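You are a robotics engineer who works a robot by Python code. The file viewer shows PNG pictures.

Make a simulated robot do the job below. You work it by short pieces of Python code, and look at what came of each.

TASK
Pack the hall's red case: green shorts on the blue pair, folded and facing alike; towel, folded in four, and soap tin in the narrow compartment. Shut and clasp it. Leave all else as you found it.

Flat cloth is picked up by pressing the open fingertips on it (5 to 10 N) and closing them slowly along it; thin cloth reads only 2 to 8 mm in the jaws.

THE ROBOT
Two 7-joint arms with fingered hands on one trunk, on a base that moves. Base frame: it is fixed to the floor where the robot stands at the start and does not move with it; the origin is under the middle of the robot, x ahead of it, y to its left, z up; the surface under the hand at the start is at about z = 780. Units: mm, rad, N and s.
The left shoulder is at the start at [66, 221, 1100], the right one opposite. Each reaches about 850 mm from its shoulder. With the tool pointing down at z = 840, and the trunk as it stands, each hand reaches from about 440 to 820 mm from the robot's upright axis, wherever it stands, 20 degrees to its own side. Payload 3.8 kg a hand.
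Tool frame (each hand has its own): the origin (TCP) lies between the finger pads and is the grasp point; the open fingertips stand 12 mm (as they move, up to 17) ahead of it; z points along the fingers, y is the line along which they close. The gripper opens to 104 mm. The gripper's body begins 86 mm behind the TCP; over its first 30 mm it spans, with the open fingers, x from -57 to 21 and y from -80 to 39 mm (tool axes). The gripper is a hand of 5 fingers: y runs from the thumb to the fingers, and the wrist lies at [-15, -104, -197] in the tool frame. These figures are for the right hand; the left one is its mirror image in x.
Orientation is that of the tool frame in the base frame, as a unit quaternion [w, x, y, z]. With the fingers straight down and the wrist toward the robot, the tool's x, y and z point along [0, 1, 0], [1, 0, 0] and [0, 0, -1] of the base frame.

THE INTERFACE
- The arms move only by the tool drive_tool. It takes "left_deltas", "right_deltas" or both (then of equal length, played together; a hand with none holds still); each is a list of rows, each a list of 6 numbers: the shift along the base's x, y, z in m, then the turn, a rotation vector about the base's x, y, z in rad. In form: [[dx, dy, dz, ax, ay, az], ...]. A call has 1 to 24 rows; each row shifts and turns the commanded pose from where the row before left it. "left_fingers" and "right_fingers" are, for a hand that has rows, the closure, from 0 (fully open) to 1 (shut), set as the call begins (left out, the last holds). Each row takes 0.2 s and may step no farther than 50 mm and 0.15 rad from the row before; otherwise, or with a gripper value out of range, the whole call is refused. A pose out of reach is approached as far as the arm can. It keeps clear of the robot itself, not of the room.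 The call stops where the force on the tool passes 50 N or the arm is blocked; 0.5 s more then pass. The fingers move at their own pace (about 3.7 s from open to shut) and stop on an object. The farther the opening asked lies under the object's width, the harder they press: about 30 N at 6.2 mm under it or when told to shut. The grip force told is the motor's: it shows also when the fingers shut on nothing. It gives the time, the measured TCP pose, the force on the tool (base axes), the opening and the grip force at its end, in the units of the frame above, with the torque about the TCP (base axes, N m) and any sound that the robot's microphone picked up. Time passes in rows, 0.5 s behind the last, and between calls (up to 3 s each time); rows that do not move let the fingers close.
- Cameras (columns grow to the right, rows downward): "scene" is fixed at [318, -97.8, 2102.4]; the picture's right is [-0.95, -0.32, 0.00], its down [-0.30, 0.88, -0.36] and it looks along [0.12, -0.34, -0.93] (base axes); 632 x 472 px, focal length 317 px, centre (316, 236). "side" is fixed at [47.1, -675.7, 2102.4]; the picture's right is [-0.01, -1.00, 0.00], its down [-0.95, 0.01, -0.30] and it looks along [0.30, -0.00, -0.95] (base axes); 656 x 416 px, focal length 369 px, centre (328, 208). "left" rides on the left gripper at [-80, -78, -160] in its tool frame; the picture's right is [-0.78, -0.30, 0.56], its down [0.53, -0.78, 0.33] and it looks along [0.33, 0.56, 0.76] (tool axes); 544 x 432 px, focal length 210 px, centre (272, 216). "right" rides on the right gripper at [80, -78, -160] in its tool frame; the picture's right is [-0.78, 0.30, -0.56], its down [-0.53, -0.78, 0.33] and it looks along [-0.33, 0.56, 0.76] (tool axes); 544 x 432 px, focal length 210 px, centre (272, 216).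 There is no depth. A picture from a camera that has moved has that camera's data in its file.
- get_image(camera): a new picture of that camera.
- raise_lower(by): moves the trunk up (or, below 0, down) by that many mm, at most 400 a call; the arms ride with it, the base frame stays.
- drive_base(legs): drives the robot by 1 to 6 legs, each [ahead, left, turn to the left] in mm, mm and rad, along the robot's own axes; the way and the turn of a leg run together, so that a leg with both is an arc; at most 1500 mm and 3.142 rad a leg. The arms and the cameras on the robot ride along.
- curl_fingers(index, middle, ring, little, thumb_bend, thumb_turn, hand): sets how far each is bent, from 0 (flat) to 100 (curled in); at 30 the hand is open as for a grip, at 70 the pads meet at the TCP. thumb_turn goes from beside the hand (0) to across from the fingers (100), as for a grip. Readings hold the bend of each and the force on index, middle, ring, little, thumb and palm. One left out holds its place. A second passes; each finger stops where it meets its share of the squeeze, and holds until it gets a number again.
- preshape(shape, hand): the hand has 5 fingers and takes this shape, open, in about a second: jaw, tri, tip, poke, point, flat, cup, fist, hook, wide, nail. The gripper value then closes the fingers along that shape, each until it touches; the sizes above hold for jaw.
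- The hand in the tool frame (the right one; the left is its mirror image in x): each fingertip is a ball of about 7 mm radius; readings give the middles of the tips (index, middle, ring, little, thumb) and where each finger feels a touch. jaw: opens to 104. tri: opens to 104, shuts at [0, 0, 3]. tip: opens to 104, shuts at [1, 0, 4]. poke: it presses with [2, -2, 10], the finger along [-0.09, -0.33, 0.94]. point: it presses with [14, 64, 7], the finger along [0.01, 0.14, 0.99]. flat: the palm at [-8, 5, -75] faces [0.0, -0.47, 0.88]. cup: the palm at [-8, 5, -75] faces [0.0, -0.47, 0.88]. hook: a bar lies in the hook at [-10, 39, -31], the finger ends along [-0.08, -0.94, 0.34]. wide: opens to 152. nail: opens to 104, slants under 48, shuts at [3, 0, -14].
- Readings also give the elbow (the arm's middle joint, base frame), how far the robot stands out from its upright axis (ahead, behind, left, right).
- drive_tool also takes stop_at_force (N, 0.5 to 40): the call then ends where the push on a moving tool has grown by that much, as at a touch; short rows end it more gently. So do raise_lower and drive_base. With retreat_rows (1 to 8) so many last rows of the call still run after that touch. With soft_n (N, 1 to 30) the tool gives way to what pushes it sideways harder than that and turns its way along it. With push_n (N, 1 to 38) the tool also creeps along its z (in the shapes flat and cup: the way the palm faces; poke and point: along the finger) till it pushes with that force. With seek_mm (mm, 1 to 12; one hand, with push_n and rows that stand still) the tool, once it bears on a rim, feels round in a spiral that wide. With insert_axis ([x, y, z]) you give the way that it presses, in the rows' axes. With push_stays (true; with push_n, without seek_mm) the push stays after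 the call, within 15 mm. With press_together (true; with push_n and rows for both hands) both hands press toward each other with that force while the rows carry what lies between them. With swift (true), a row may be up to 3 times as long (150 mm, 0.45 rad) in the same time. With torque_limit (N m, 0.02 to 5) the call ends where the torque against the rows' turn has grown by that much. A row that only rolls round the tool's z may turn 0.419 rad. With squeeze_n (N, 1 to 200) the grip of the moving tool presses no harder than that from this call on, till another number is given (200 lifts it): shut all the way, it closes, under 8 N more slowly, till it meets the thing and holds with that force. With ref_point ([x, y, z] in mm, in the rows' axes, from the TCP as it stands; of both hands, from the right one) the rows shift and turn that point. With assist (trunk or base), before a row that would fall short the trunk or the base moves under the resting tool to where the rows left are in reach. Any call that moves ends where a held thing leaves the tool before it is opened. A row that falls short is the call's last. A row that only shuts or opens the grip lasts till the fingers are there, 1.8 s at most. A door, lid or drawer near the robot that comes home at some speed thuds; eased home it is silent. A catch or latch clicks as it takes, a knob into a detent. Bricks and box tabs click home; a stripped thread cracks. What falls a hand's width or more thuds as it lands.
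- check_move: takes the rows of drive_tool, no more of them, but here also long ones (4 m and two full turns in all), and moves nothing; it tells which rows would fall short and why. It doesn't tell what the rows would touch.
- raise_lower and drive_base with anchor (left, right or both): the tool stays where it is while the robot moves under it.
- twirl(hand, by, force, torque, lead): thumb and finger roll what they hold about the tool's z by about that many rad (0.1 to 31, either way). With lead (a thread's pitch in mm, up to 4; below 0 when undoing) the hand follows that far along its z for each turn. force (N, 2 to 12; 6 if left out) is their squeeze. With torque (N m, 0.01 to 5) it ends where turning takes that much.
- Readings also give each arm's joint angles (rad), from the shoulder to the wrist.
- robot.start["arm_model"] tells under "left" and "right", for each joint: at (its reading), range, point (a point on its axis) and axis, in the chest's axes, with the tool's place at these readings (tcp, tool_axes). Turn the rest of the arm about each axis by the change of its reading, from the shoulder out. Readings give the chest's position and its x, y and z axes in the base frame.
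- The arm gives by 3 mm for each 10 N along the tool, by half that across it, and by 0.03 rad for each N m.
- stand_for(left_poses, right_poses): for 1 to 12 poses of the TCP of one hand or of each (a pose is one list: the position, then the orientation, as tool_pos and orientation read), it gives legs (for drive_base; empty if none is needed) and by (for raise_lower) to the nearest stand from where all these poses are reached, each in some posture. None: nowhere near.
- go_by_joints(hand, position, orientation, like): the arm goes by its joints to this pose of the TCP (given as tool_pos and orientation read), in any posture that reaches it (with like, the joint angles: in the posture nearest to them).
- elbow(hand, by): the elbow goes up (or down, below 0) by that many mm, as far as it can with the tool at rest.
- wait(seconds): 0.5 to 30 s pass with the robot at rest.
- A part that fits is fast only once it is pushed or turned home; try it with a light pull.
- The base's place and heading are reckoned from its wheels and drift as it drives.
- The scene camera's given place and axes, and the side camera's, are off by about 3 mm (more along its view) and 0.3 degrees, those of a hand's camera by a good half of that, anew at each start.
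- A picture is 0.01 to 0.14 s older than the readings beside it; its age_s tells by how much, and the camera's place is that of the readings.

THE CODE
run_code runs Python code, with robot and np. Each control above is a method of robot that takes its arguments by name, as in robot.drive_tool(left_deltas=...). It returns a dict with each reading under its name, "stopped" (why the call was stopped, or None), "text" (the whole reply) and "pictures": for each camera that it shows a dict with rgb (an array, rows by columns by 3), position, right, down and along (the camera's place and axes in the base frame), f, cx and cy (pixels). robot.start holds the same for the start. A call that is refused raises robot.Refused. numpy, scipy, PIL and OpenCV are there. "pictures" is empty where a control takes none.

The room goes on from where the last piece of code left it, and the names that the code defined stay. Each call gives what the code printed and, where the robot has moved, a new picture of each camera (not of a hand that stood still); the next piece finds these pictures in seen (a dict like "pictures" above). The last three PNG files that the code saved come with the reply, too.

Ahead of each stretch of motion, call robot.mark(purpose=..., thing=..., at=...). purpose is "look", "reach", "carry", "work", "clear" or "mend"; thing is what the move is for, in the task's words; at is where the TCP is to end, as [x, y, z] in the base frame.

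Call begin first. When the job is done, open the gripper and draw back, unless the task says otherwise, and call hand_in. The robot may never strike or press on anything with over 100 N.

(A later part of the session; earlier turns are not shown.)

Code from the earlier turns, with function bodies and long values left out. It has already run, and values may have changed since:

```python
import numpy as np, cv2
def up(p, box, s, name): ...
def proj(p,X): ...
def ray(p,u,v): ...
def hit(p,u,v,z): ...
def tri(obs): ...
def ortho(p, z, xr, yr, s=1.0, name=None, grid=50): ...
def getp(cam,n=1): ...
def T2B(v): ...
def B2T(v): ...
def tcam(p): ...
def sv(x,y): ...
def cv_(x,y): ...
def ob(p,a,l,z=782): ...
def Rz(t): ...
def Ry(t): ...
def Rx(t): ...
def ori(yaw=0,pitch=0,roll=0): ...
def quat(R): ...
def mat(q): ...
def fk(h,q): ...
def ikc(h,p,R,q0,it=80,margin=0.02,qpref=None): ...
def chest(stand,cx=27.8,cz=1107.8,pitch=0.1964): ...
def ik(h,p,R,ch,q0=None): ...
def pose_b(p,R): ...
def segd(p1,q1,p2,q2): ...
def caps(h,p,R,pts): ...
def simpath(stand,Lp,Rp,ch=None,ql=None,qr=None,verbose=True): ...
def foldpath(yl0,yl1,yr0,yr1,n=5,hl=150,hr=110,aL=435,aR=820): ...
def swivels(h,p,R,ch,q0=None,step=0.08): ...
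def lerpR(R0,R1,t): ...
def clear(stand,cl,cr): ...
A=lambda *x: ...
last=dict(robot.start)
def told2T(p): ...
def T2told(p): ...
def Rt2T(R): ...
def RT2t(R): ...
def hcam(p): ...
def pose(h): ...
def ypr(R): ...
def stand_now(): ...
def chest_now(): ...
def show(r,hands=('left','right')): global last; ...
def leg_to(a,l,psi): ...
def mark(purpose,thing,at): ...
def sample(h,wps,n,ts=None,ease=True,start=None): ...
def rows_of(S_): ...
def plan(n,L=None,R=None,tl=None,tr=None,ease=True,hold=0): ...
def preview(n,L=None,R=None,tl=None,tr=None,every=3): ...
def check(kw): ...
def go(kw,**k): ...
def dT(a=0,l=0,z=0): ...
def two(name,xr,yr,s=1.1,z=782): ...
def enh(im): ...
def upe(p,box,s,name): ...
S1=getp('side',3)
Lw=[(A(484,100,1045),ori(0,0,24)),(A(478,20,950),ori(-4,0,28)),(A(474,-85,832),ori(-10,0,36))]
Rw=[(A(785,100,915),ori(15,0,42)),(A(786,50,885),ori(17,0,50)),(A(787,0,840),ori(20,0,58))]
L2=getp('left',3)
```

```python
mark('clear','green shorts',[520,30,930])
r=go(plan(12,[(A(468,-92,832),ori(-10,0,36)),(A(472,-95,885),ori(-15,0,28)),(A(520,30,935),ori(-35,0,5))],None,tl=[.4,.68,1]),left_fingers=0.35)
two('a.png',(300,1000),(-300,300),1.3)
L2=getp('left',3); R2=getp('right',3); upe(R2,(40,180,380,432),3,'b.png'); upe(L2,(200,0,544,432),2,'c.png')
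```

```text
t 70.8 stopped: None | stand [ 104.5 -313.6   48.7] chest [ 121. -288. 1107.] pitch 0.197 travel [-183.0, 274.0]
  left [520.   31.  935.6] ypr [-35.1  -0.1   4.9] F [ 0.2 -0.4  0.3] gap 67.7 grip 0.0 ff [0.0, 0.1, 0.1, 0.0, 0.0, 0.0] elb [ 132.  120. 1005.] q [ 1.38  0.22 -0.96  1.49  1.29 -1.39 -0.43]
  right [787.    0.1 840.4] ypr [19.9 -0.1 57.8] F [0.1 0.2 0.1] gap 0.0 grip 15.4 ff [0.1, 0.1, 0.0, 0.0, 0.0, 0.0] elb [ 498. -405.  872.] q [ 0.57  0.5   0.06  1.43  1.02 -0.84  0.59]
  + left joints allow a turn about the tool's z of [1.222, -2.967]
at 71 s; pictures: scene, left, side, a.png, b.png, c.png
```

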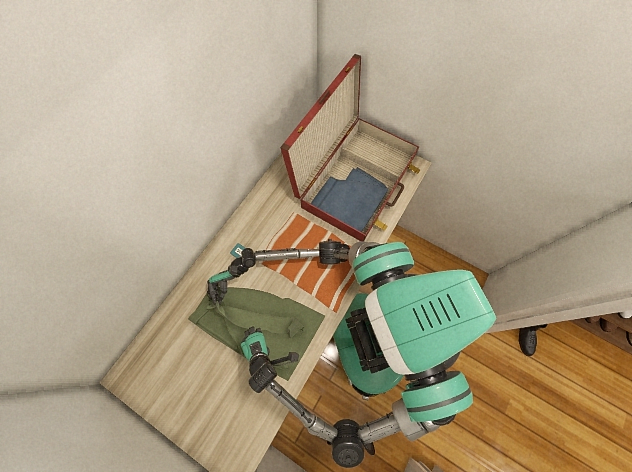

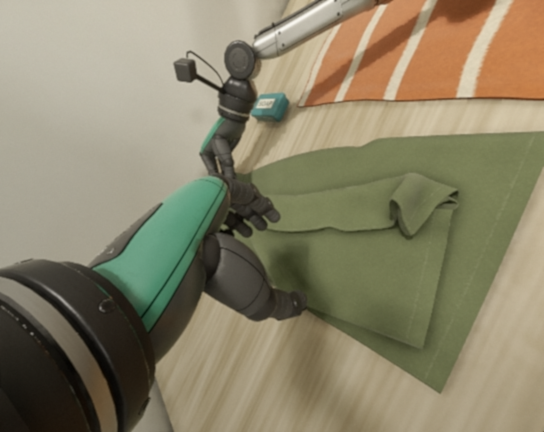

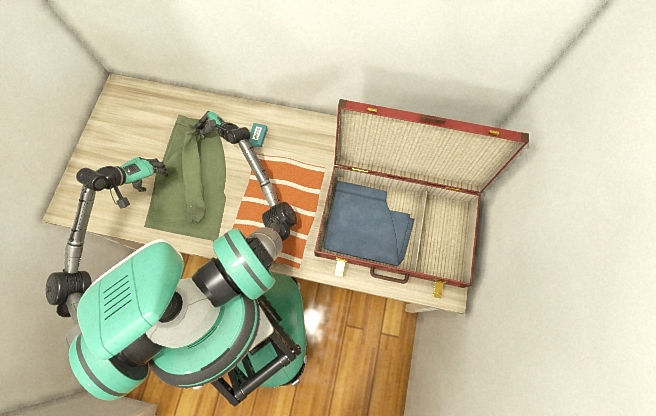

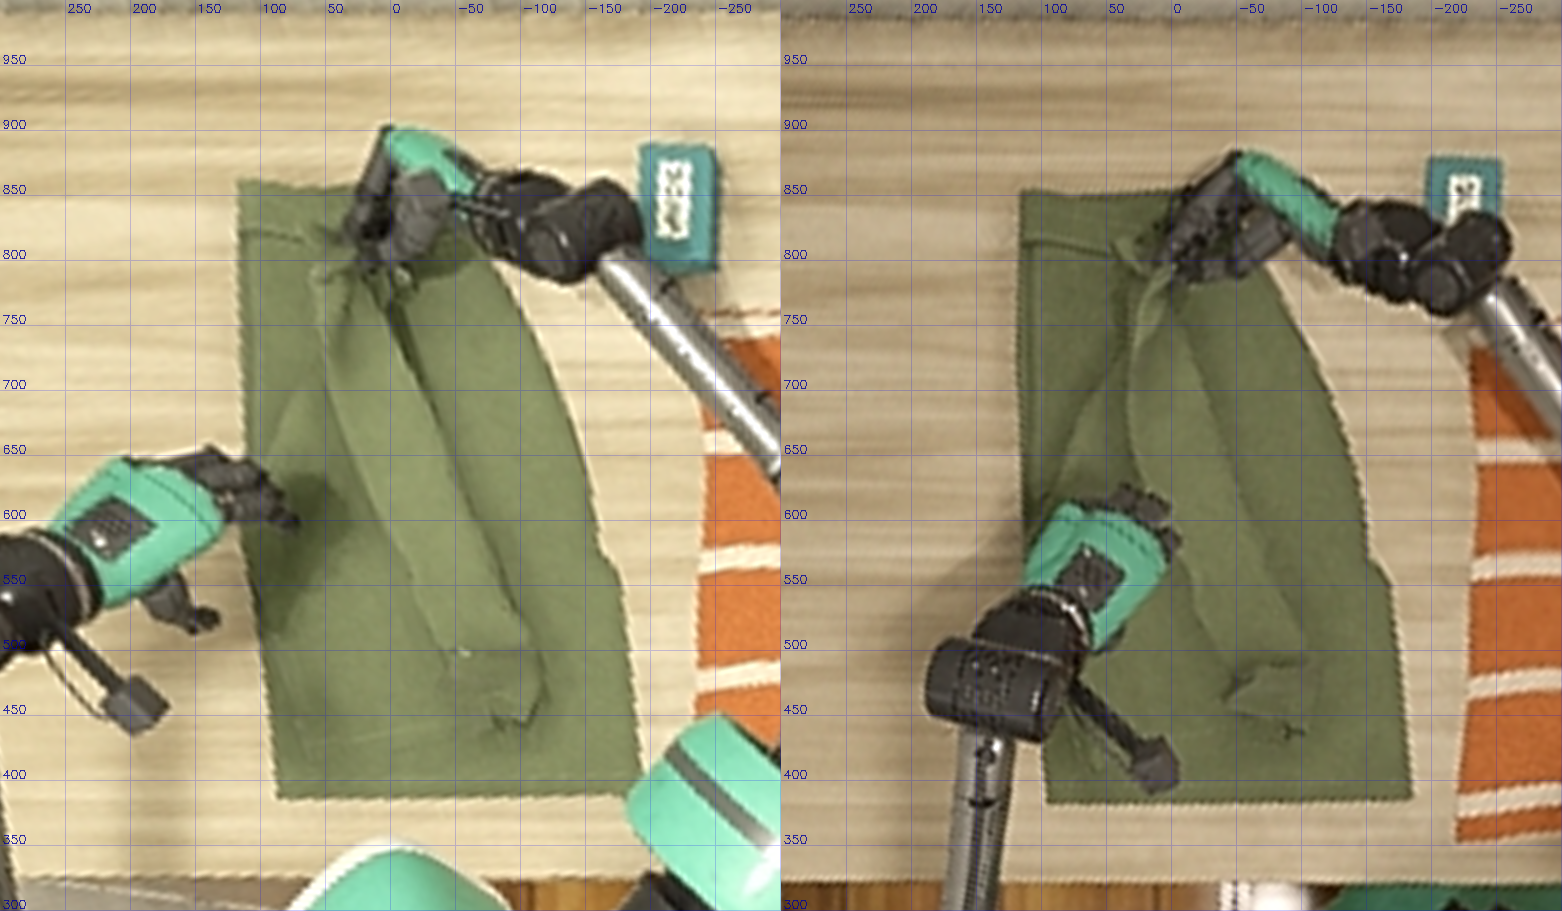

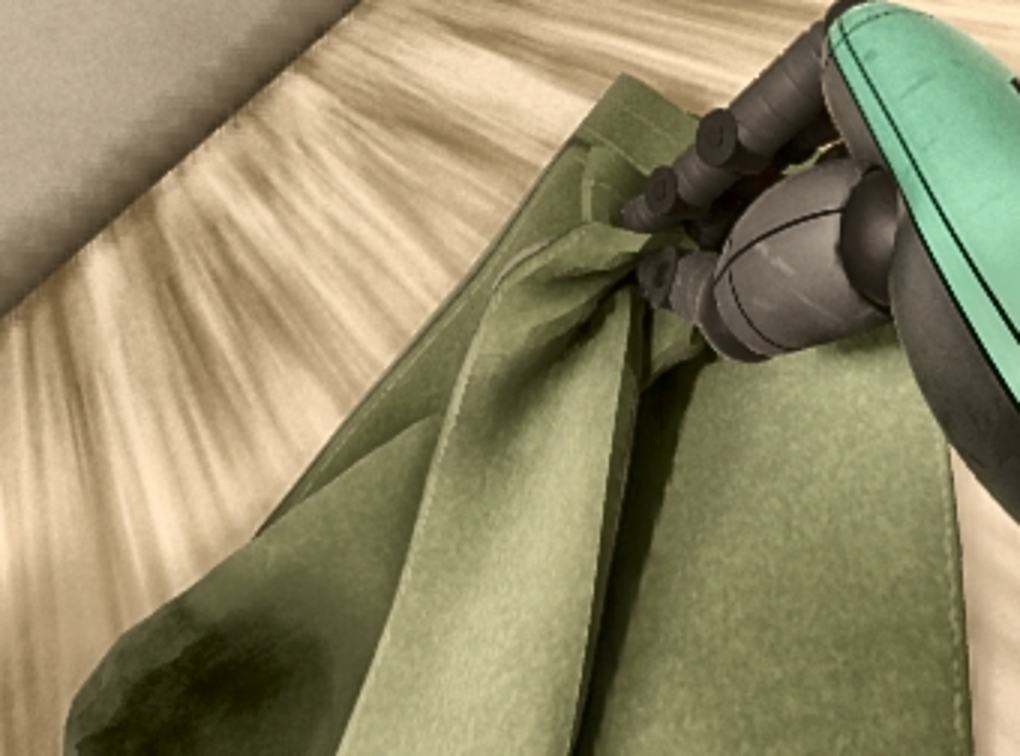

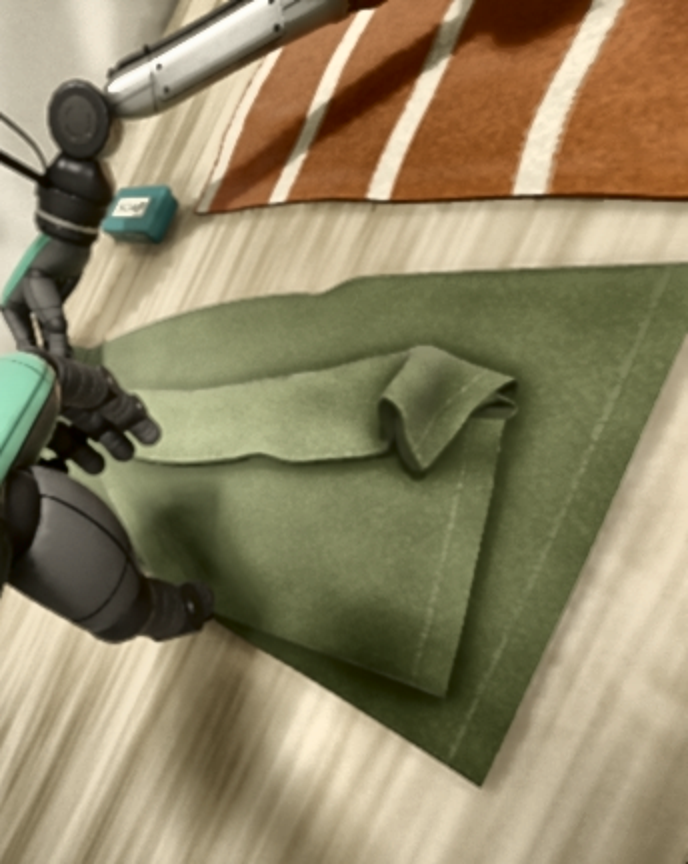

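```python
def curve_tri(pa,chainA,pb,chainB):
    cb=np.array(chainB,float); t=np.linspace(0,len(cb)-1,300); cb=np.c_[np.interp(t,range(len(cb)),cb[:,0]),np.interp(t,range(len(cb)),cb[:,1])]
    for u,v in chainA:
        best=min((tri([(pa,u,v),(pb,*q)]) for q in cb),key=lambda x:x[1][0]); print(best)
S1=getp('side',2); C1=getp('scene',2)
sideedge=[ob(S1,a,l)[1:] for a,l in [(790,58),(770,58),(700,48),(650,30),(600,5),(550,-20),(500,-45)]]
sceneedge=[ob(C1,a-5,l)[1:] for a,l in [(790,5),(765,22),(705,35),(655,32),(605,12),(565,-10),(505,-45)]]
redge=[(40+x/3,180+y/3) for x,y in [(500,285),(470,350),(440,430),(410,540),(375,670),(335,756)]]
ledge=[(200+x/2,y/2) for x,y in [(140,462),(200,462),(250,455),(300,461),(385,455)]]
print('side/scene'); curve_tri(tcam(S1),sideedge[1:],tcam(C1),sceneedge)
print('left/side'); curve_tri(hcam(L2),ledge,tcam(S1),sideedge)
print('right/scene'); curve_tri(hcam(R2),redge,tcam(C1),sceneedge)
tip=A(8,105,-19)
def tcp_for(tp,R,t=None): return A(*tp)-R@(tip if t is None else t),R
Lp=[tcp_for((645,60,800),ori(-66,-12)),tcp_for((675,-15,815),ori(-66,-8)),tcp_for((660,-90,825),ori(-70,-12)),tcp_for((540,-140,815),ori(-80,-15)),tcp_for((420,-160,815),ori(-90,-15))]
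for st in [(100,-80,20),(100,-120,25),(110,-60,12)]:
    print(st); simpath(st,Lp,[pose('right')]*5,ql=np.array(last['left_joint angles']),qr=np.array(last['right_joint angles']))
```

```text
side/scene
(array([737.5,  18.1, 856.7]), array([0.1, 0.1]))
(array([689.2,  33.5, 809.7]), array([0.2, 0.2]))
(array([651.5,  32.2, 777.8]), array([0., 0.]))
(array([604.7,  12.9, 766.1]), array([0.2, 0.2]))
(array([552.3, -15.5, 772.7]), array([0.2, 0.2]))
(array([500. , -45. , 782.2]), array([0., 0.]))
left/side
(array([662.5,  28.1, 798.8]), array([0.1, 0.1]))
(array([605.8,   4.2, 793.2]), array([0.1, 0.1]))
(array([564.9, -17.3, 796.1]), array([0.2, 0.2]))
(array([533.1, -28.4, 782. ]), array([0.1, 0.1]))
(array([488.9, -50.9, 792.2]), array([8.5, 8.5]))
right/scene
(array([742.2,  10.5, 873.7]), array([0.1, 0.1]))
(array([724.3,  21.8, 855.8]), array([0.1, 0.1]))
(array([701.4,  28.8, 837.4]), array([0.1, 0.1]))
(array([670.8,  32.2, 814.3]), array([0.2, 0.2]))
(array([637.4,  27.8, 795.7]), array([0.2, 0.2]))
(array([620.2,  20.9, 796.7]), array([0.2, 0.2]))
(100, -80, 20)
[594. 154. 803.] [787.   0. 840.] err 0 0 elb [278. 331. 970.] [ 439. -306.  890.] {'arms': (160, 'fing', 'fing'), 'wallL': (80, 'elbow'), 'wallR': (730, 'elbow'), 'table': (38, 'elbow'), 'torso': (196, 'elbow')} 
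     [ 1.22  0.45 -1.01  1.43  1.32 -1.43 -0.71] [ 0.78  0.39 -0.17  1.23  1.31 -1.03  0.22]
[624.  79. 811.] [787.   0. 840.] err 0 0 elb [311. 290. 971.] [ 439. -306.  890.] {'arms': (101, 'fing', 'fing'), 'wallL': (121, 'elbow'), 'wallR': (730, 'elbow'), 'table': (38, 'elbow'), 'torso': (196, 'elbow')} 
     [ 1.25  0.27 -1.04  1.32  1.29 -1.37 -0.65] [ 0.78  0.39 -0.17  1.23  1.31 -1.03  0.22]
[616.   7. 828.] [787.   0. 840.] err 0 0 elb [338. 248. 984.] [ 439. -306.  890.] {'arms': (96, 'fing', 'hand'), 'wallL': (163, 'elbow'), 'wallR': (730, 'elbow'), 'table': (38, 'elbow'), 'torso': (194, 'elbow')} 
     [ 1.31  0.11 -1.11  1.29  1.24 -1.43 -0.55] [ 0.78  0.39 -0.17  1.23  1.31 -1.03  0.22]
[514. -37. 824.] [787.   0. 840.] err 0 0 elb [319. 264. 961.] [ 439. -306.  890.] {'arms': (123, 'fing', 'fore'), 'wallL': (147, 'elbow'), 'wallR': (730, 'elbow'), 'table': (38, 'elbow'), 'torso': (173, 'cam')} 
     [ 1.23  0.19 -1.19  1.69  1.21 -1.51 -0.4 ] [ 0.78  0.39 -0.17  1.23  1.31 -1.03  0.22]
[412. -54. 824.] [787.   0. 840.] err 0 0 elb [297. 282. 942.] [ 439. -306.  890.] {'arms': (107, 'fing', 'elbow'), 'wallL': (129, 'elbow'), 'wallR': (730, 'elbow'), 'table': (38, 'elbow'), 'torso': (77, 'cam')} 
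     [ 1.16  0.27 -1.25  2.03  1.2  -1.56 -0.32] [ 0.78  0.39 -0.17  1.23  1.31 -1.03  0.22]
(100, -120, 25)
[594. 154. 803.] [787.   0. 840.] err 0 0 elb [264. 289. 979.] [ 449. -329.  884.] {'arms': (160, 'fing', 'fing'), 'wallL': (122, 'elbow'), 'wallR': (707, 'elbow'), 'table': (32, 'elbow'), 'torso': (195, 'elbow')} 
     [ 1.27  0.36 -1.03  1.28  1.35 -1.44 -0.84] [ 0.73  0.42 -0.14  1.3   1.27 -0.99  0.3 ]
[624.  79. 811.] [787.   0. 840.] err 0 0 elb [294. 250. 980.] [ 449. -329.  884.] {'arms': (101, 'fing', 'fing'), 'wallL': (161, 'elbow'), 'wallR': (707, 'elbow'), 'table': (32, 'elbow'), 'torso': (195, 'elbow')} 
     [ 1.29  0.2  -1.04  1.19  1.33 -1.38 -0.78] [ 0.73  0.42 -0.14  1.3   1.27 -0.99  0.3 ]
[616.   7. 828.] [787.   0. 840.] err 0 0 elb [318. 216. 992.] [ 449. -329.  884.] {'arms': (96, 'fing', 'hand'), 'wallL': (195, 'elbow'), 'wallR': (707, 'elbow'), 'table': (32, 'elbow'), 'torso': (188, 'elbow')} 
     [ 1.34  0.06 -1.11  1.19  1.28 -1.43 -0.67] [ 0.73  0.42 -0.14  1.3   1.27 -0.99  0.3 ]
[514. -37. 824.] [787.   0. 840.] err 0 0 elb [292. 240. 965.] [ 449. -329.  884.] {'arms': (134, 'fing', 'fore'), 'wallL': (171, 'elbow'), 'wallR': (707, 'elbow'), 'table': (32, 'elbow'), 'torso': (183, 'cam')} 
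     [ 1.25  0.18 -1.19  1.64  1.25 -1.52 -0.51] [ 0.73  0.42 -0.14  1.3   1.27 -0.99  0.3 ]
[412. -54. 824.] [787.   0. 840.] err 0 0 elb [262. 265. 946.] [ 449. -329.  884.] {'arms': (130, 'fing', 'elbow'), 'wallL': (146, 'elbow'), 'wallR': (707, 'elbow'), 'table': (32, 'elbow'), 'torso': (90, 'cam')} 
     [ 1.17  0.3  -1.24  2.02  1.26 -1.56 -0.44] [ 0.73  0.42 -0.14  1.3   1.27 -0.99  0.3 ]
(110, -60, 12)
[594. 154. 803.] [787.   0. 840.] err 0 0 elb [297. 370. 966.] [ 434. -293.  900.] {'arms': (160, 'fing', 'fing'), 'wallL': (41, 'elbow'), 'wallR': (743, 'elbow'), 'table': (48, 'elbow'), 'torso': (187, 'elbow')} 
     [ 1.12  0.66 -0.95  1.66  1.32 -1.4  -0.57] [ 0.89  0.28 -0.27  1.12  1.32 -1.05  0.16]
[624.  79. 811.] [787.   0. 840.] err 0 0 elb [333. 328. 960.] [ 434. -293.  900.] {'arms': (101, 'fing', 'fing'), 'wallL': (83, 'elbow'), 'wallR': (743, 'elbow'), 'table': (48, 'elbow'), 'torso': (187, 'elbow')} 
     [ 1.17  0.48 -0.99  1.55  1.27 -1.36 -0.51] [ 0.89  0.28 -0.27  1.12  1.32 -1.05  0.16]
[616.   7. 828.] [787.   0. 840.] err 0 0 elb [368. 283. 971.] [ 434. -293.  900.] {'arms': (96, 'fing', 'hand'), 'wallL': (128, 'elbow'), 'wallR': (743, 'elbow'), 'table': (48, 'elbow'), 'torso': (187, 'elbow')} 
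     [ 1.25  0.3  -1.07  1.51  1.21 -1.44 -0.41] [ 0.89  0.28 -0.27  1.12  1.32 -1.05  0.16]
[514. -37. 824.] [787.   0. 840.] err 0 0 elb [355. 286. 953.] [ 434. -293.  900.] {'arms': (117, 'fing', 'fore'), 'wallL': (125, 'elbow'), 'wallR': (743, 'elbow'), 'table': (48, 'elbow'), 'torso': (160, 'cam')} 
     [ 1.19  0.32 -1.16  1.84  1.18 -1.52 -0.27] [ 0.89  0.28 -0.27  1.12  1.32 -1.05  0.16]
[412. -54. 824.] [787.   0. 840.] err 0 0 elb [338. 296. 937.] [ 434. -293.  900.] {'arms': (95, 'fing', 'elbow'), 'wallL': (115, 'elbow'), 'wallR': (743, 'elbow'), 'table': (48, 'elbow'), 'torso': (63, 'cam')} 
     [ 1.12  0.37 -1.23  2.15  1.15 -1.56 -0.19] [ 0.89  0.28 -0.27  1.12  1.32 -1.05  0.16]
at 71 s; pictures: none, as the robot has not moved
```

```python
mark('reach','green shorts',[650,170,830])
r=show(robot.drive_base(legs=[leg_to(100,-105,23)],anchor='both'))
r=show(robot.preshape(shape='flat',hand='left'),('left',)); print(last['left_fingertips'])
two('a.png',(300,1000),(-300,300),1.3)
L2=getp('left',2); ortho(hcam(L2),784,(300,800),(-350,200),1.5,'b.png',50)
```

```text
t 75.7 stopped: None | stand [  95.  -103.3   23.2] chest [ 122.  -93. 1108.] pitch 0.196 travel [-183.0, 273.0]
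  left [518.6  27.4 934.8] ypr [-35.1   0.1   5.1] F [-0.  -0.3 -0.2] gap 67.7 grip 0.1 ff [0.1, 0.2, 0.1, 0.0, 0.0, 0.0] elb [256. 320. 982.] q [ 1.26  0.45 -0.99  2.09  0.99 -1.49  0.31]
  right [786.   -3.  840.4] ypr [19.7 -0.3 57.7] F [ 0.2 -0.4 -0.1] gap 0.0 grip 15.1 ff [0.0, 0.0, 0.0, 0.1, 0.0, 0.0] elb [ 441. -314.  885.] q [ 0.75  0.39 -0.11  1.27  1.26 -1.03  0.26]
t 76.6 stopped: None | stand [  95.  -103.3   23.2] chest [ 122.  -92. 1108.] pitch 0.196 travel [-183.0, 273.0]
  left [518.9  27.9 934.8] ypr [-35.1   0.1   5.1] F [ 0.2 -0.3 -0.1] gap 96.1 grip 0.2 ff [0.1, 0.0, 0.0, 0.1, 0.0, 0.1] elb [256. 320. 982.] q [ 1.26  0.45 -0.99  2.09  0.99 -1.49  0.31]
[[-11.3, 94.3, -22.1], [10.7, 105.1, -17.1], [32.2, 91.2, -16.4], [53.5, 69.6, -28.5], [-48.6, 51.2, -45.3]]
at 77 s; pictures: scene, left, side, a.png, b.png
```

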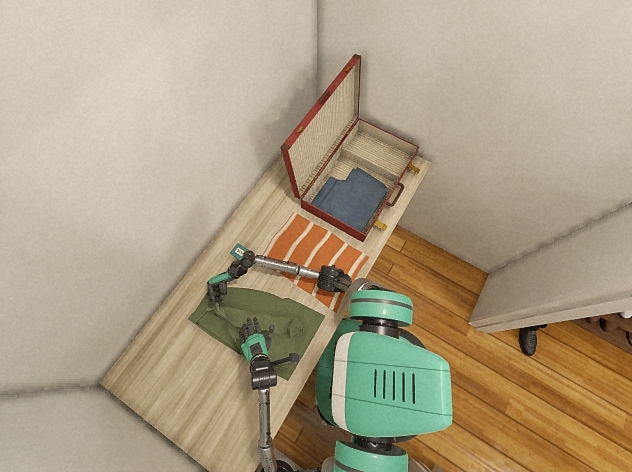

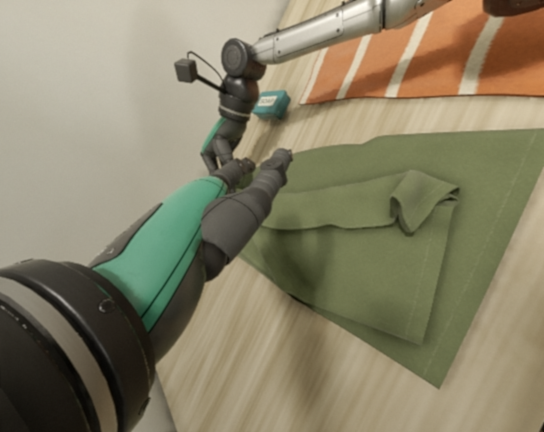

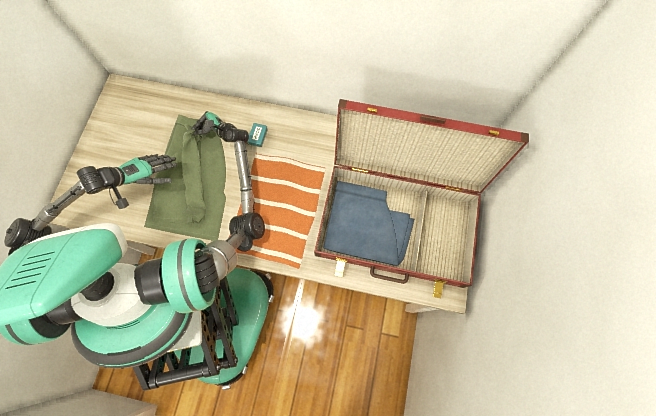

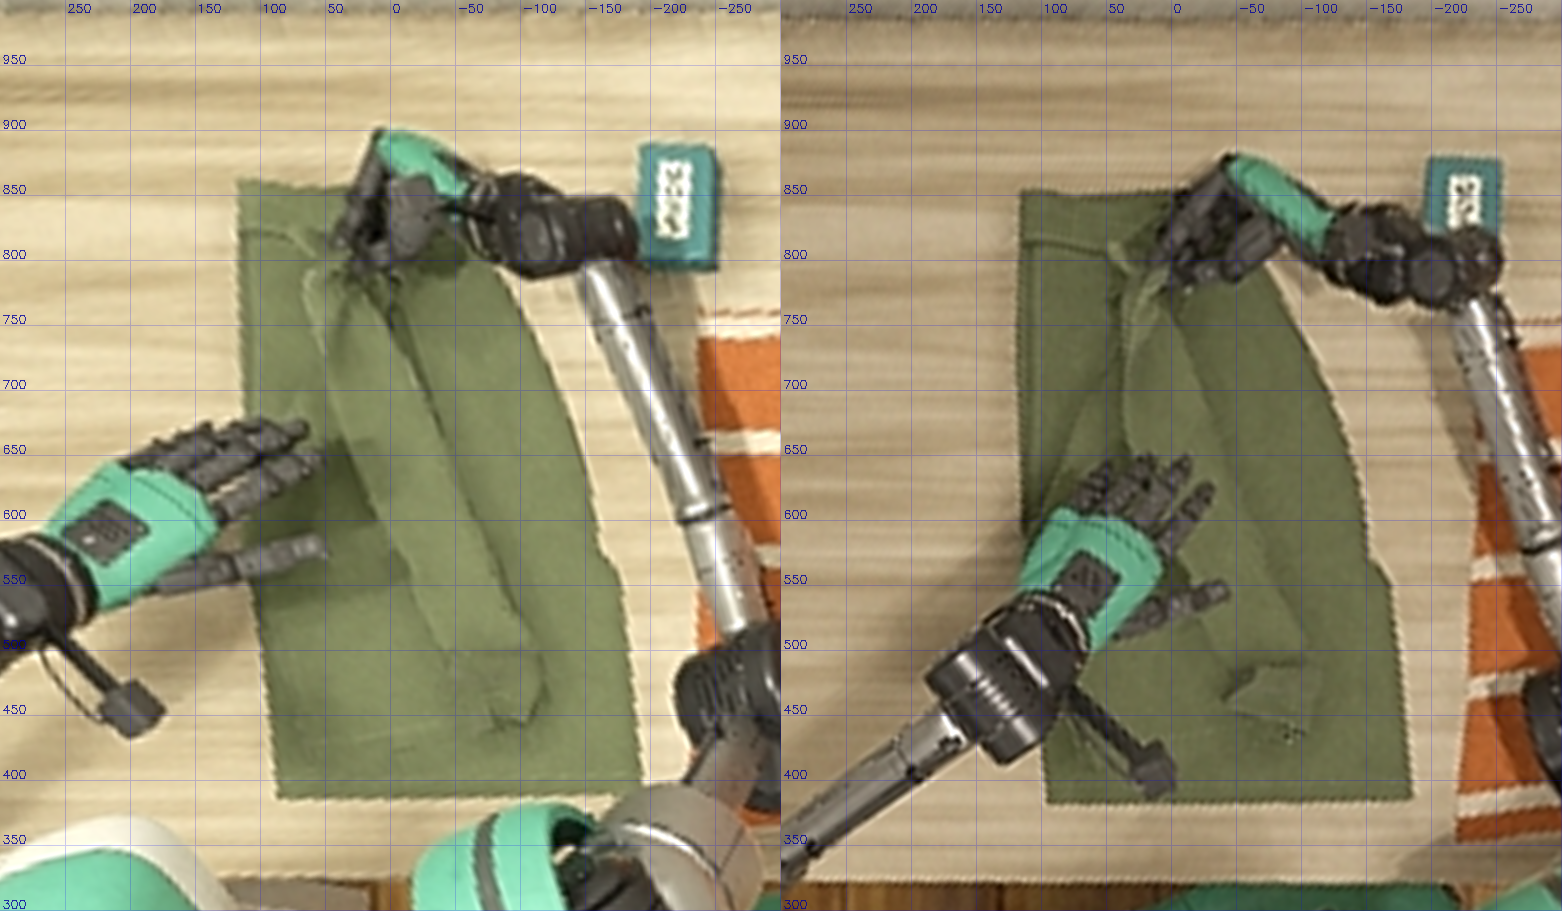

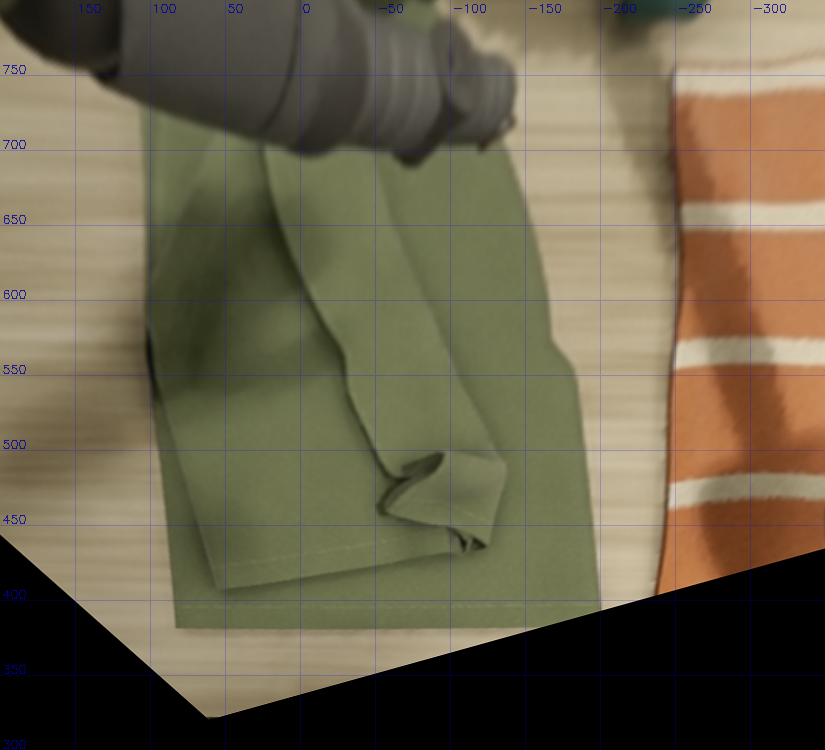

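```python
OFF=A(6,-3,0)
tip=A(10.7,105.1,-17.1)
Lw=[tcp_for((685,80,870),ori(-60,-12)),tcp_for((700,50,816),ori(-66,-12))]
preview(10,Lw,None,tl=[.7,1],every=10); kw=plan(10,Lw,None,tl=[.7,1])
mark('mend','green shorts',Lw[-1][0])
r=go(kw)
R2=getp('right',3); upe(R2,(0,160,380,432),3,'b.png'); upe(getp('left',3),(160,60,400,300),4,'c.png')
```

```text
[647. 143. 821.] [789.   1. 840.] err 0 0 elb [ 314.  270. 1007.] [ 444. -310.  885.] {'arms': (116, 'fing', 'fing'), 'wallL': (141, 'elbow'), 'wallR': (726, 'elbow'), 'table': (33, 'elbow'), 'torso': (193, 'elbow')} 
     [ 1.39  0.2  -1.07  1.01  1.37 -1.42 -0.88] [ 0.75  0.39 -0.11  1.27  1.26 -1.03  0.26]
t 79.1 stopped: None | stand [ 98.  -99.3  23.4] chest [ 125.  -88. 1108.] pitch 0.196 travel [-183.0, 273.0]
  left [646.8 142.4 821. ] ypr [-65.9 -12.1   0.1] F [0.1 0.  0.3] gap 96.1 grip 0.1 ff [0.0, 0.0, 0.1, 0.0, 0.0, 0.1] elb [ 314.  266. 1001.] q [ 1.36  0.19 -1.02  1.02  1.32 -1.45 -0.88]
  right [789.3   1.2 840.2] ypr [19.8 -0.3 57.6] F [ 0.1 -0.2 -0.1] gap 0.0 grip 15.1 ff [0.0, 0.1, 0.0, 0.1, 0.0, 0.0] elb [ 444. -310.  885.] q [ 0.75  0.39 -0.11  1.27  1.26 -1.03  0.26]
  + left joints allow a turn about the tool's z of [0.349, -2.967]
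at 79 s; pictures: scene, left, side, b.png, c.png
```

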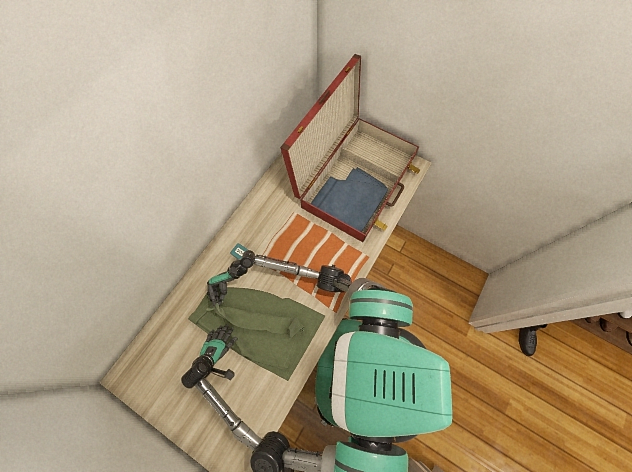

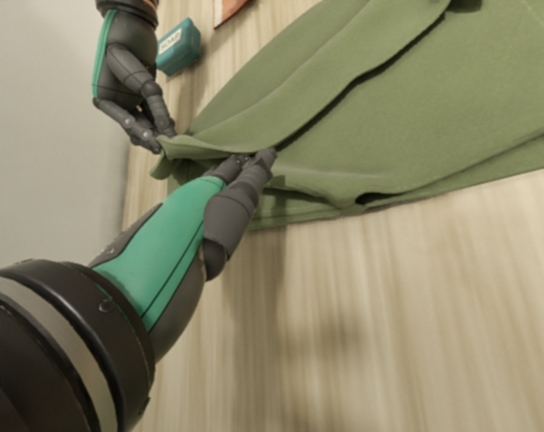

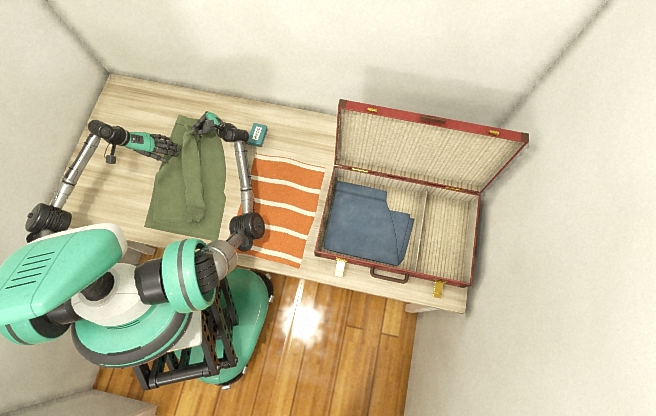

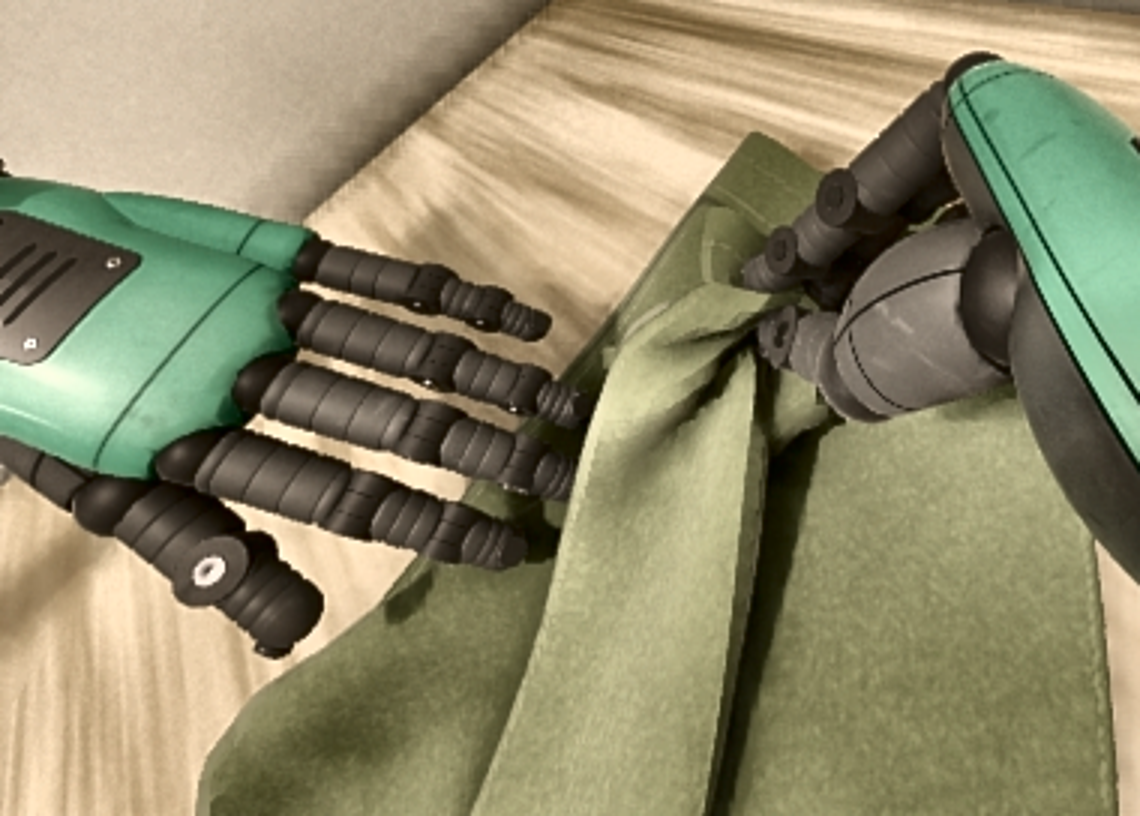

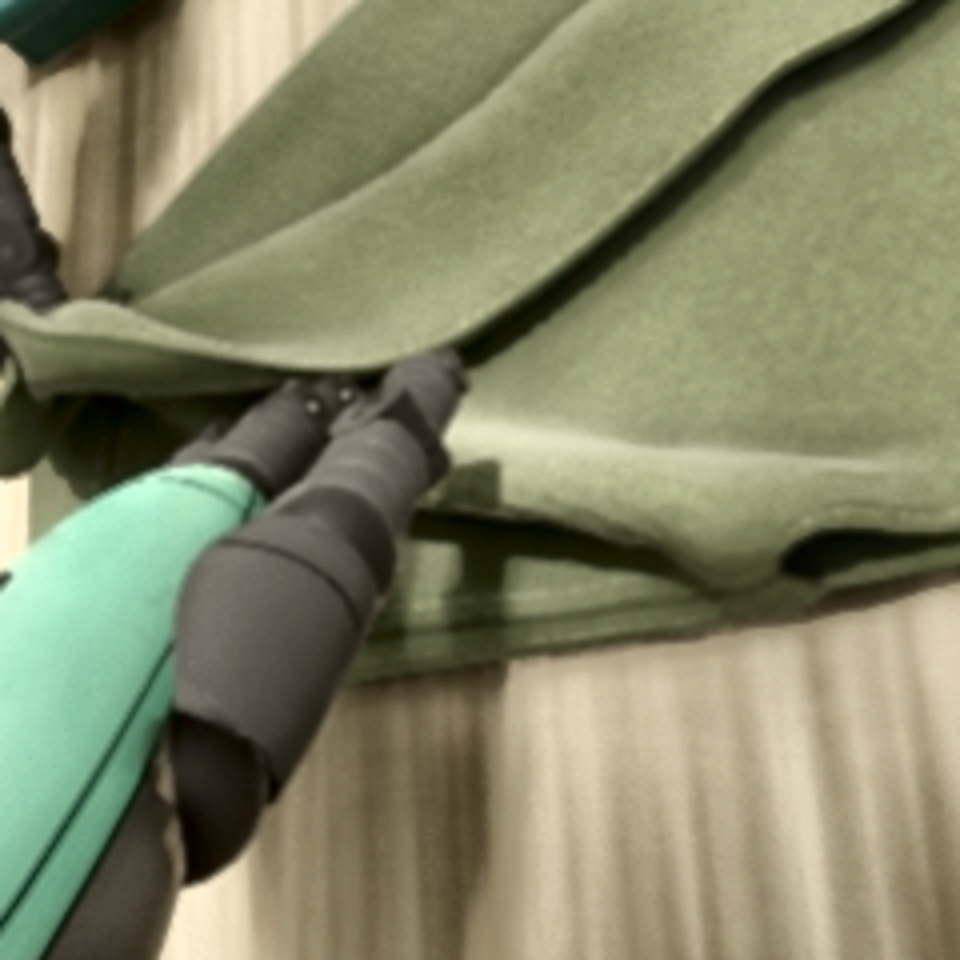

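```python
Lw=[tcp_for((698,12,815),ori(-66,-12)),tcp_for((682,-28,834),ori(-68,-18)),tcp_for((645,-80,828),ori(-72,-25)),tcp_for((610,-115,814),ori(-75,-30))]
preview(12,Lw,None,every=4); kw=plan(12,Lw,None)
mark('mend','green shorts',Lw[-1][0])
r=go(kw)
two('a.png',(300,1000),(-300,300),1.3)
R2=getp('right',3); upe(R2,(0,160,380,432),3,'b.png')
```

```text
[642.  89. 830.] [789.   1. 840.] err 0 0 elb [ 323.  248. 1001.] [ 444. -310.  885.] {'arms': (91, 'fing', 'fing'), 'wallL': (163, 'elbow'), 'wallR': (726, 'elbow'), 'table': (33, 'elbow'), 'torso': (193, 'elbow')} 
     [ 1.37  0.12 -1.06  1.08  1.28 -1.46 -0.75] [ 0.75  0.39 -0.11  1.27  1.26 -1.03  0.26]
[609.  24. 857.] [789.   1. 840.] err 0 0 elb [ 343.  214. 1019.] [ 444. -310.  885.] {'arms': (105, 'fing', 'hand'), 'wallL': (197, 'elbow'), 'wallR': (726, 'elbow'), 'table': (33, 'elbow'), 'torso': (186, 'elbow')} 
     [ 1.44 -0.01 -1.16  1.16  1.23 -1.6  -0.59] [ 0.75  0.39 -0.11  1.27  1.26 -1.03  0.26]
[574. -22. 852.] [789.   1. 840.] err 0 0 elb [ 349.  191. 1017.] [ 444. -310.  885.] {'arms': (103, 'hand', 'cam'), 'wallL': (220, 'elbow'), 'wallR': (726, 'elbow'), 'table': (33, 'elbow'), 'torso': (171, 'elbow')} 
     [ 1.44 -0.09 -1.24  1.23  1.19 -1.68 -0.49] [ 0.75  0.39 -0.11  1.27  1.26 -1.03  0.26]
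t 82.2 stopped: None | stand [ 98.  -99.2  23.4] chest [ 125.  -88. 1108.] pitch 0.196 travel [-183.0, 273.0]
  left [574.3 -21.4 852.1] ypr [-75.3 -29.9  -0.2] F [-0.   0.1  0.1] gap 96.1 grip 0.1 ff [0.0, 0.0, 0.0, 0.0, 0.1, 0.0] elb [ 354.  202. 1051.] q [ 1.58 -0.05 -1.41  1.23  1.39 -1.56 -0.46]
  right [789.3   1.3 840. ] ypr [19.8 -0.3 57.6] F [-0.1 -0.2 -0.1] gap 0.0 grip 15.1 ff [0.0, 0.0, 0.0, 0.1, 0.1, 0.1] elb [ 444. -309.  886.] q [ 0.75  0.39 -0.11  1.27  1.26 -1.03  0.26]
  + left joints allow a turn about the tool's z of [0.698, -2.094]
at 82 s; pictures: scene, left, side, a.png, b.png
```

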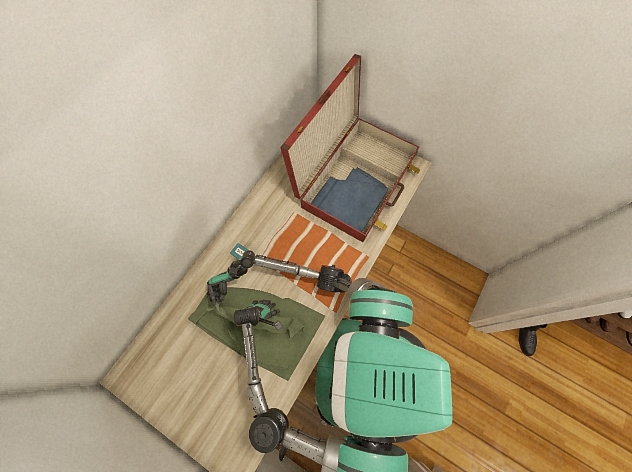

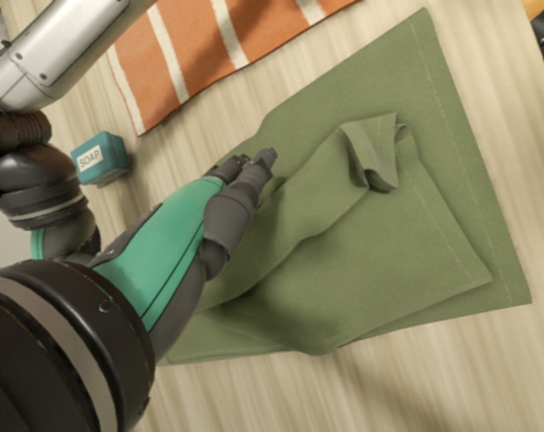

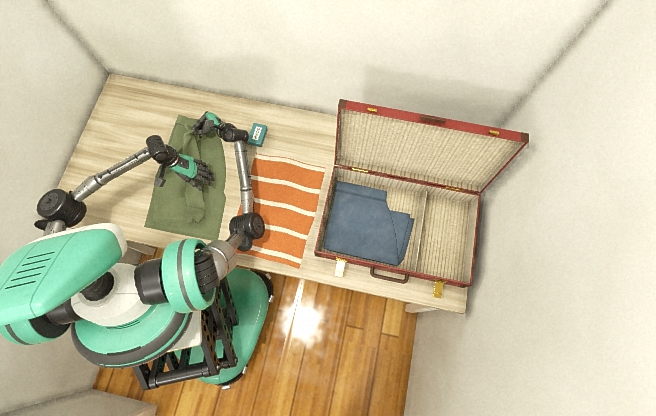

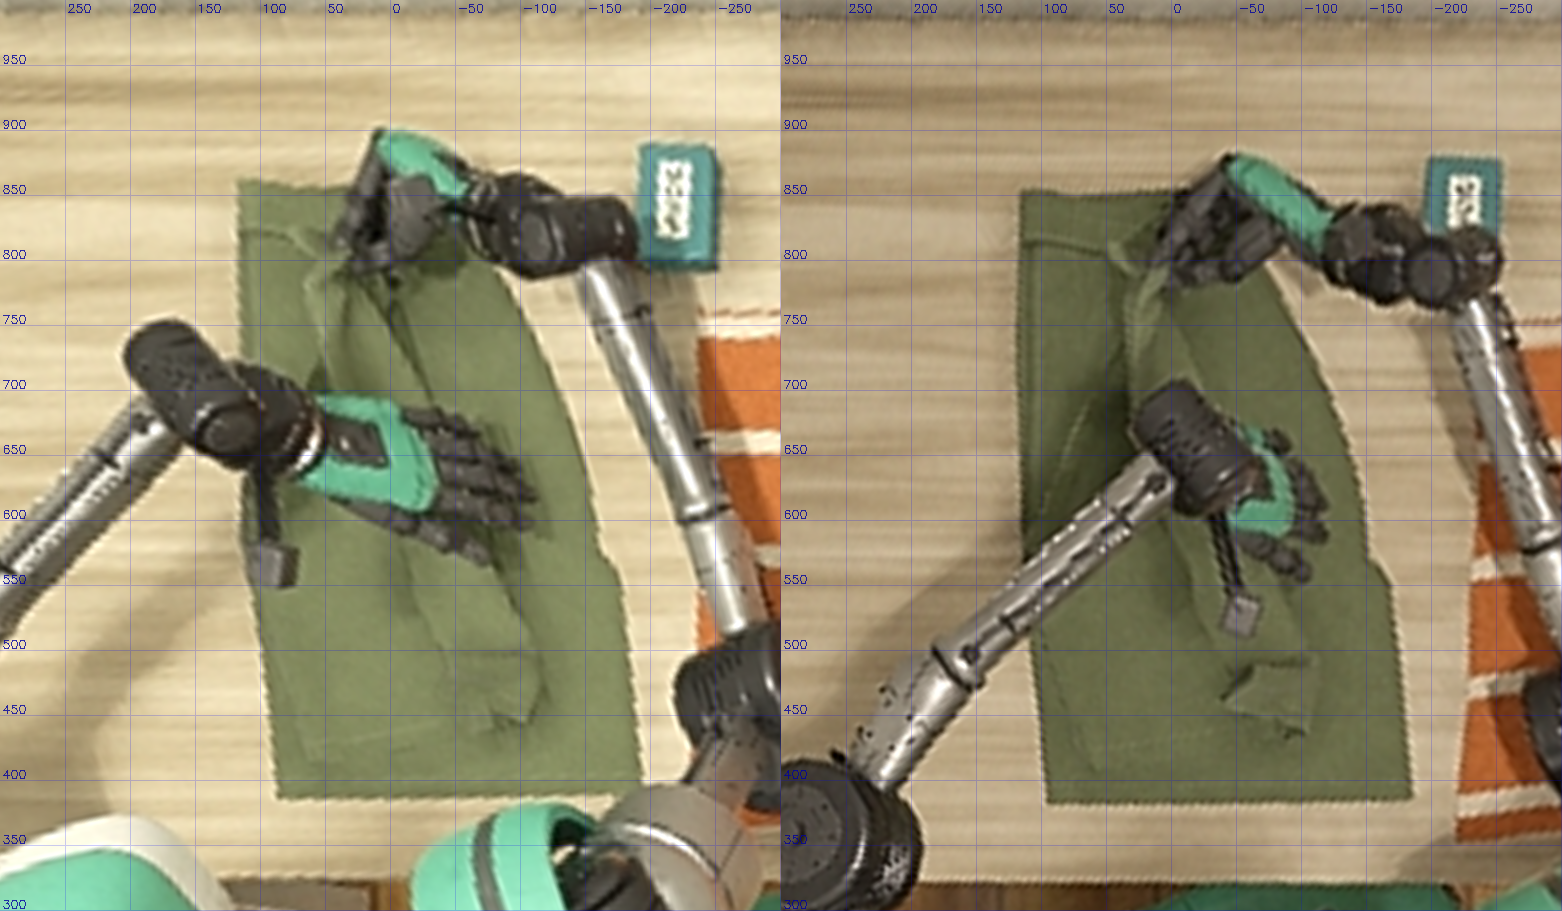

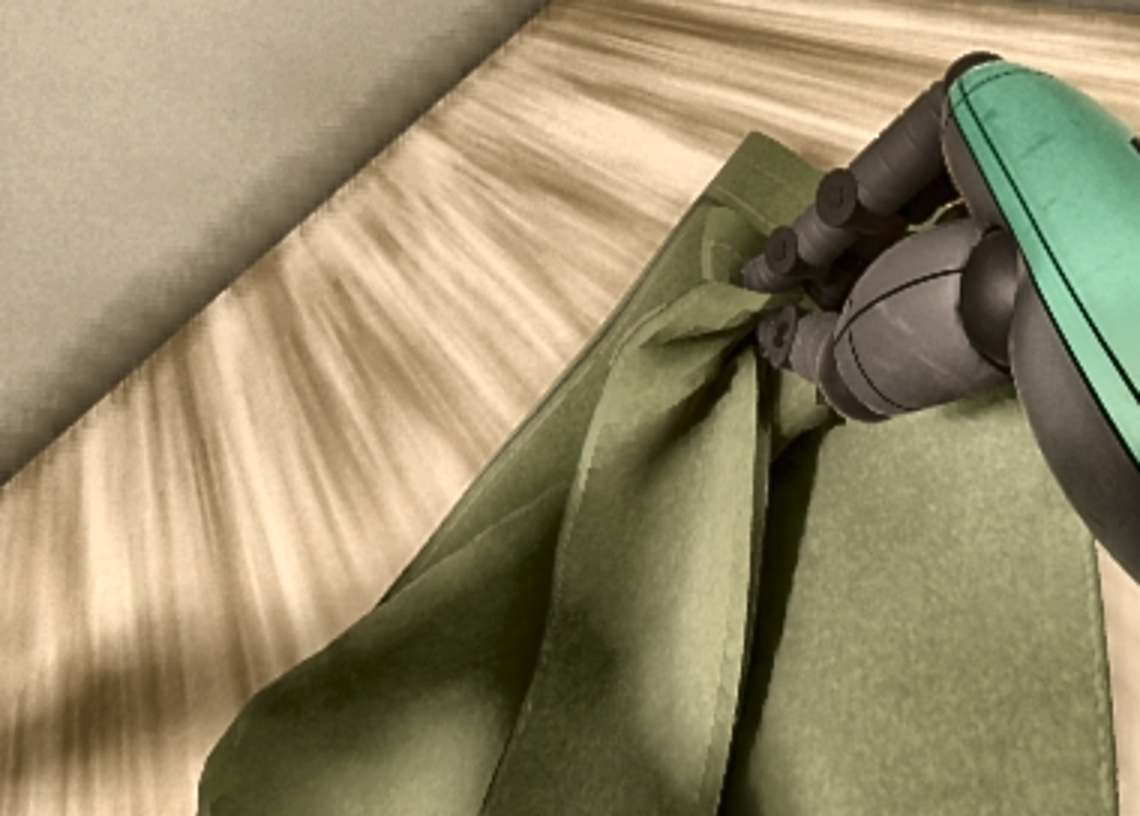

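```python
Lw=[tcp_for((595,-50,870),ori(-65,-22)),tcp_for((580,45,850),ori(-55,-12)),tcp_for((575,62,815),ori(-50,-10))]
Rw=[(A(790,-3,842),ori(20,0,58)),(A(790,-45,880),ori(20,0,52)),(A(740,-90,915),ori(22,0,25))]
preview(16,Lw,Rw,tl=[.35,.75,1],tr=[.35,.68,1],every=8); kw=plan(16,Lw,Rw,tl=[.35,.75,1],tr=[.35,.68,1])
mark('clear','green shorts',Rw[-1][0])
r=go(kw,right_fingers=0.22)
two('a.png',(300,1000),(-300,300),1.3)
R2=getp('right',3); upe(R2,(0,100,400,432),3,'b.png')
```

```text
[529.  76. 886.] [790. -17. 855.] err 0 0 elb [ 280.  329. 1038.] [ 446. -322.  889.] {'arms': (202, 'fing', 'fing'), 'wallL': (82, 'elbow'), 'wallR': (714, 'elbow'), 'table': (37, 'elbow'), 'torso': (201, 'elbow')} 
     [ 1.5   0.45 -1.26  1.72  1.44 -1.47 -0.25] [ 0.74  0.43 -0.09  1.31  1.27 -1.07  0.27]
[498. 137. 816.] [740. -90. 915.] err 0 0 elb [ 192.  381. 1004.] [ 453. -398.  929.] {'arms': (251, 'fing', 'fing'), 'wallL': (30, 'elbow'), 'wallR': (638, 'elbow'), 'table': (77, 'elbow'), 'torso': (217, 'cam')} 
     [ 1.29  0.77 -1.24  1.92  1.35 -1.21 -0.21] [ 0.75  0.74 -0.2   1.79  1.   -1.37  0.53]
t 85.8 stopped: None | stand [ 98.  -99.2  23.2] chest [ 125.  -88. 1108.] pitch 0.196 travel [-183.0, 273.0]
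  left [497.5 137.1 816. ] ypr [-50.1 -10.   -0.2] F [ 0.  -0.1  0. ] gap 96.1 grip 0.0 ff [0.0, 0.0, 0.1, 0.0, 0.0, 0.0] elb [ 191.  381. 1003.] q [ 1.28  0.77 -1.23  1.92  1.35 -1.22 -0.21]
  right [740.1 -90.  915. ] ypr [21.8 -0.1 25.1] F [ 0.2 -0.1 -0.1] gap 81.1 grip 0.0 ff [0.0, 0.0, 0.1, 0.0, 0.0, 0.1] elb [ 452. -397.  928.] q [ 0.75  0.73 -0.19  1.79  1.   -1.38  0.53]
  + left joints allow a turn about the tool's z of [2.793, -2.967]
  + right joints allow a turn about the tool's z of [2.618, -1.92]
at 86 s; pictures: scene, right, left, side, a.png, b.png
```

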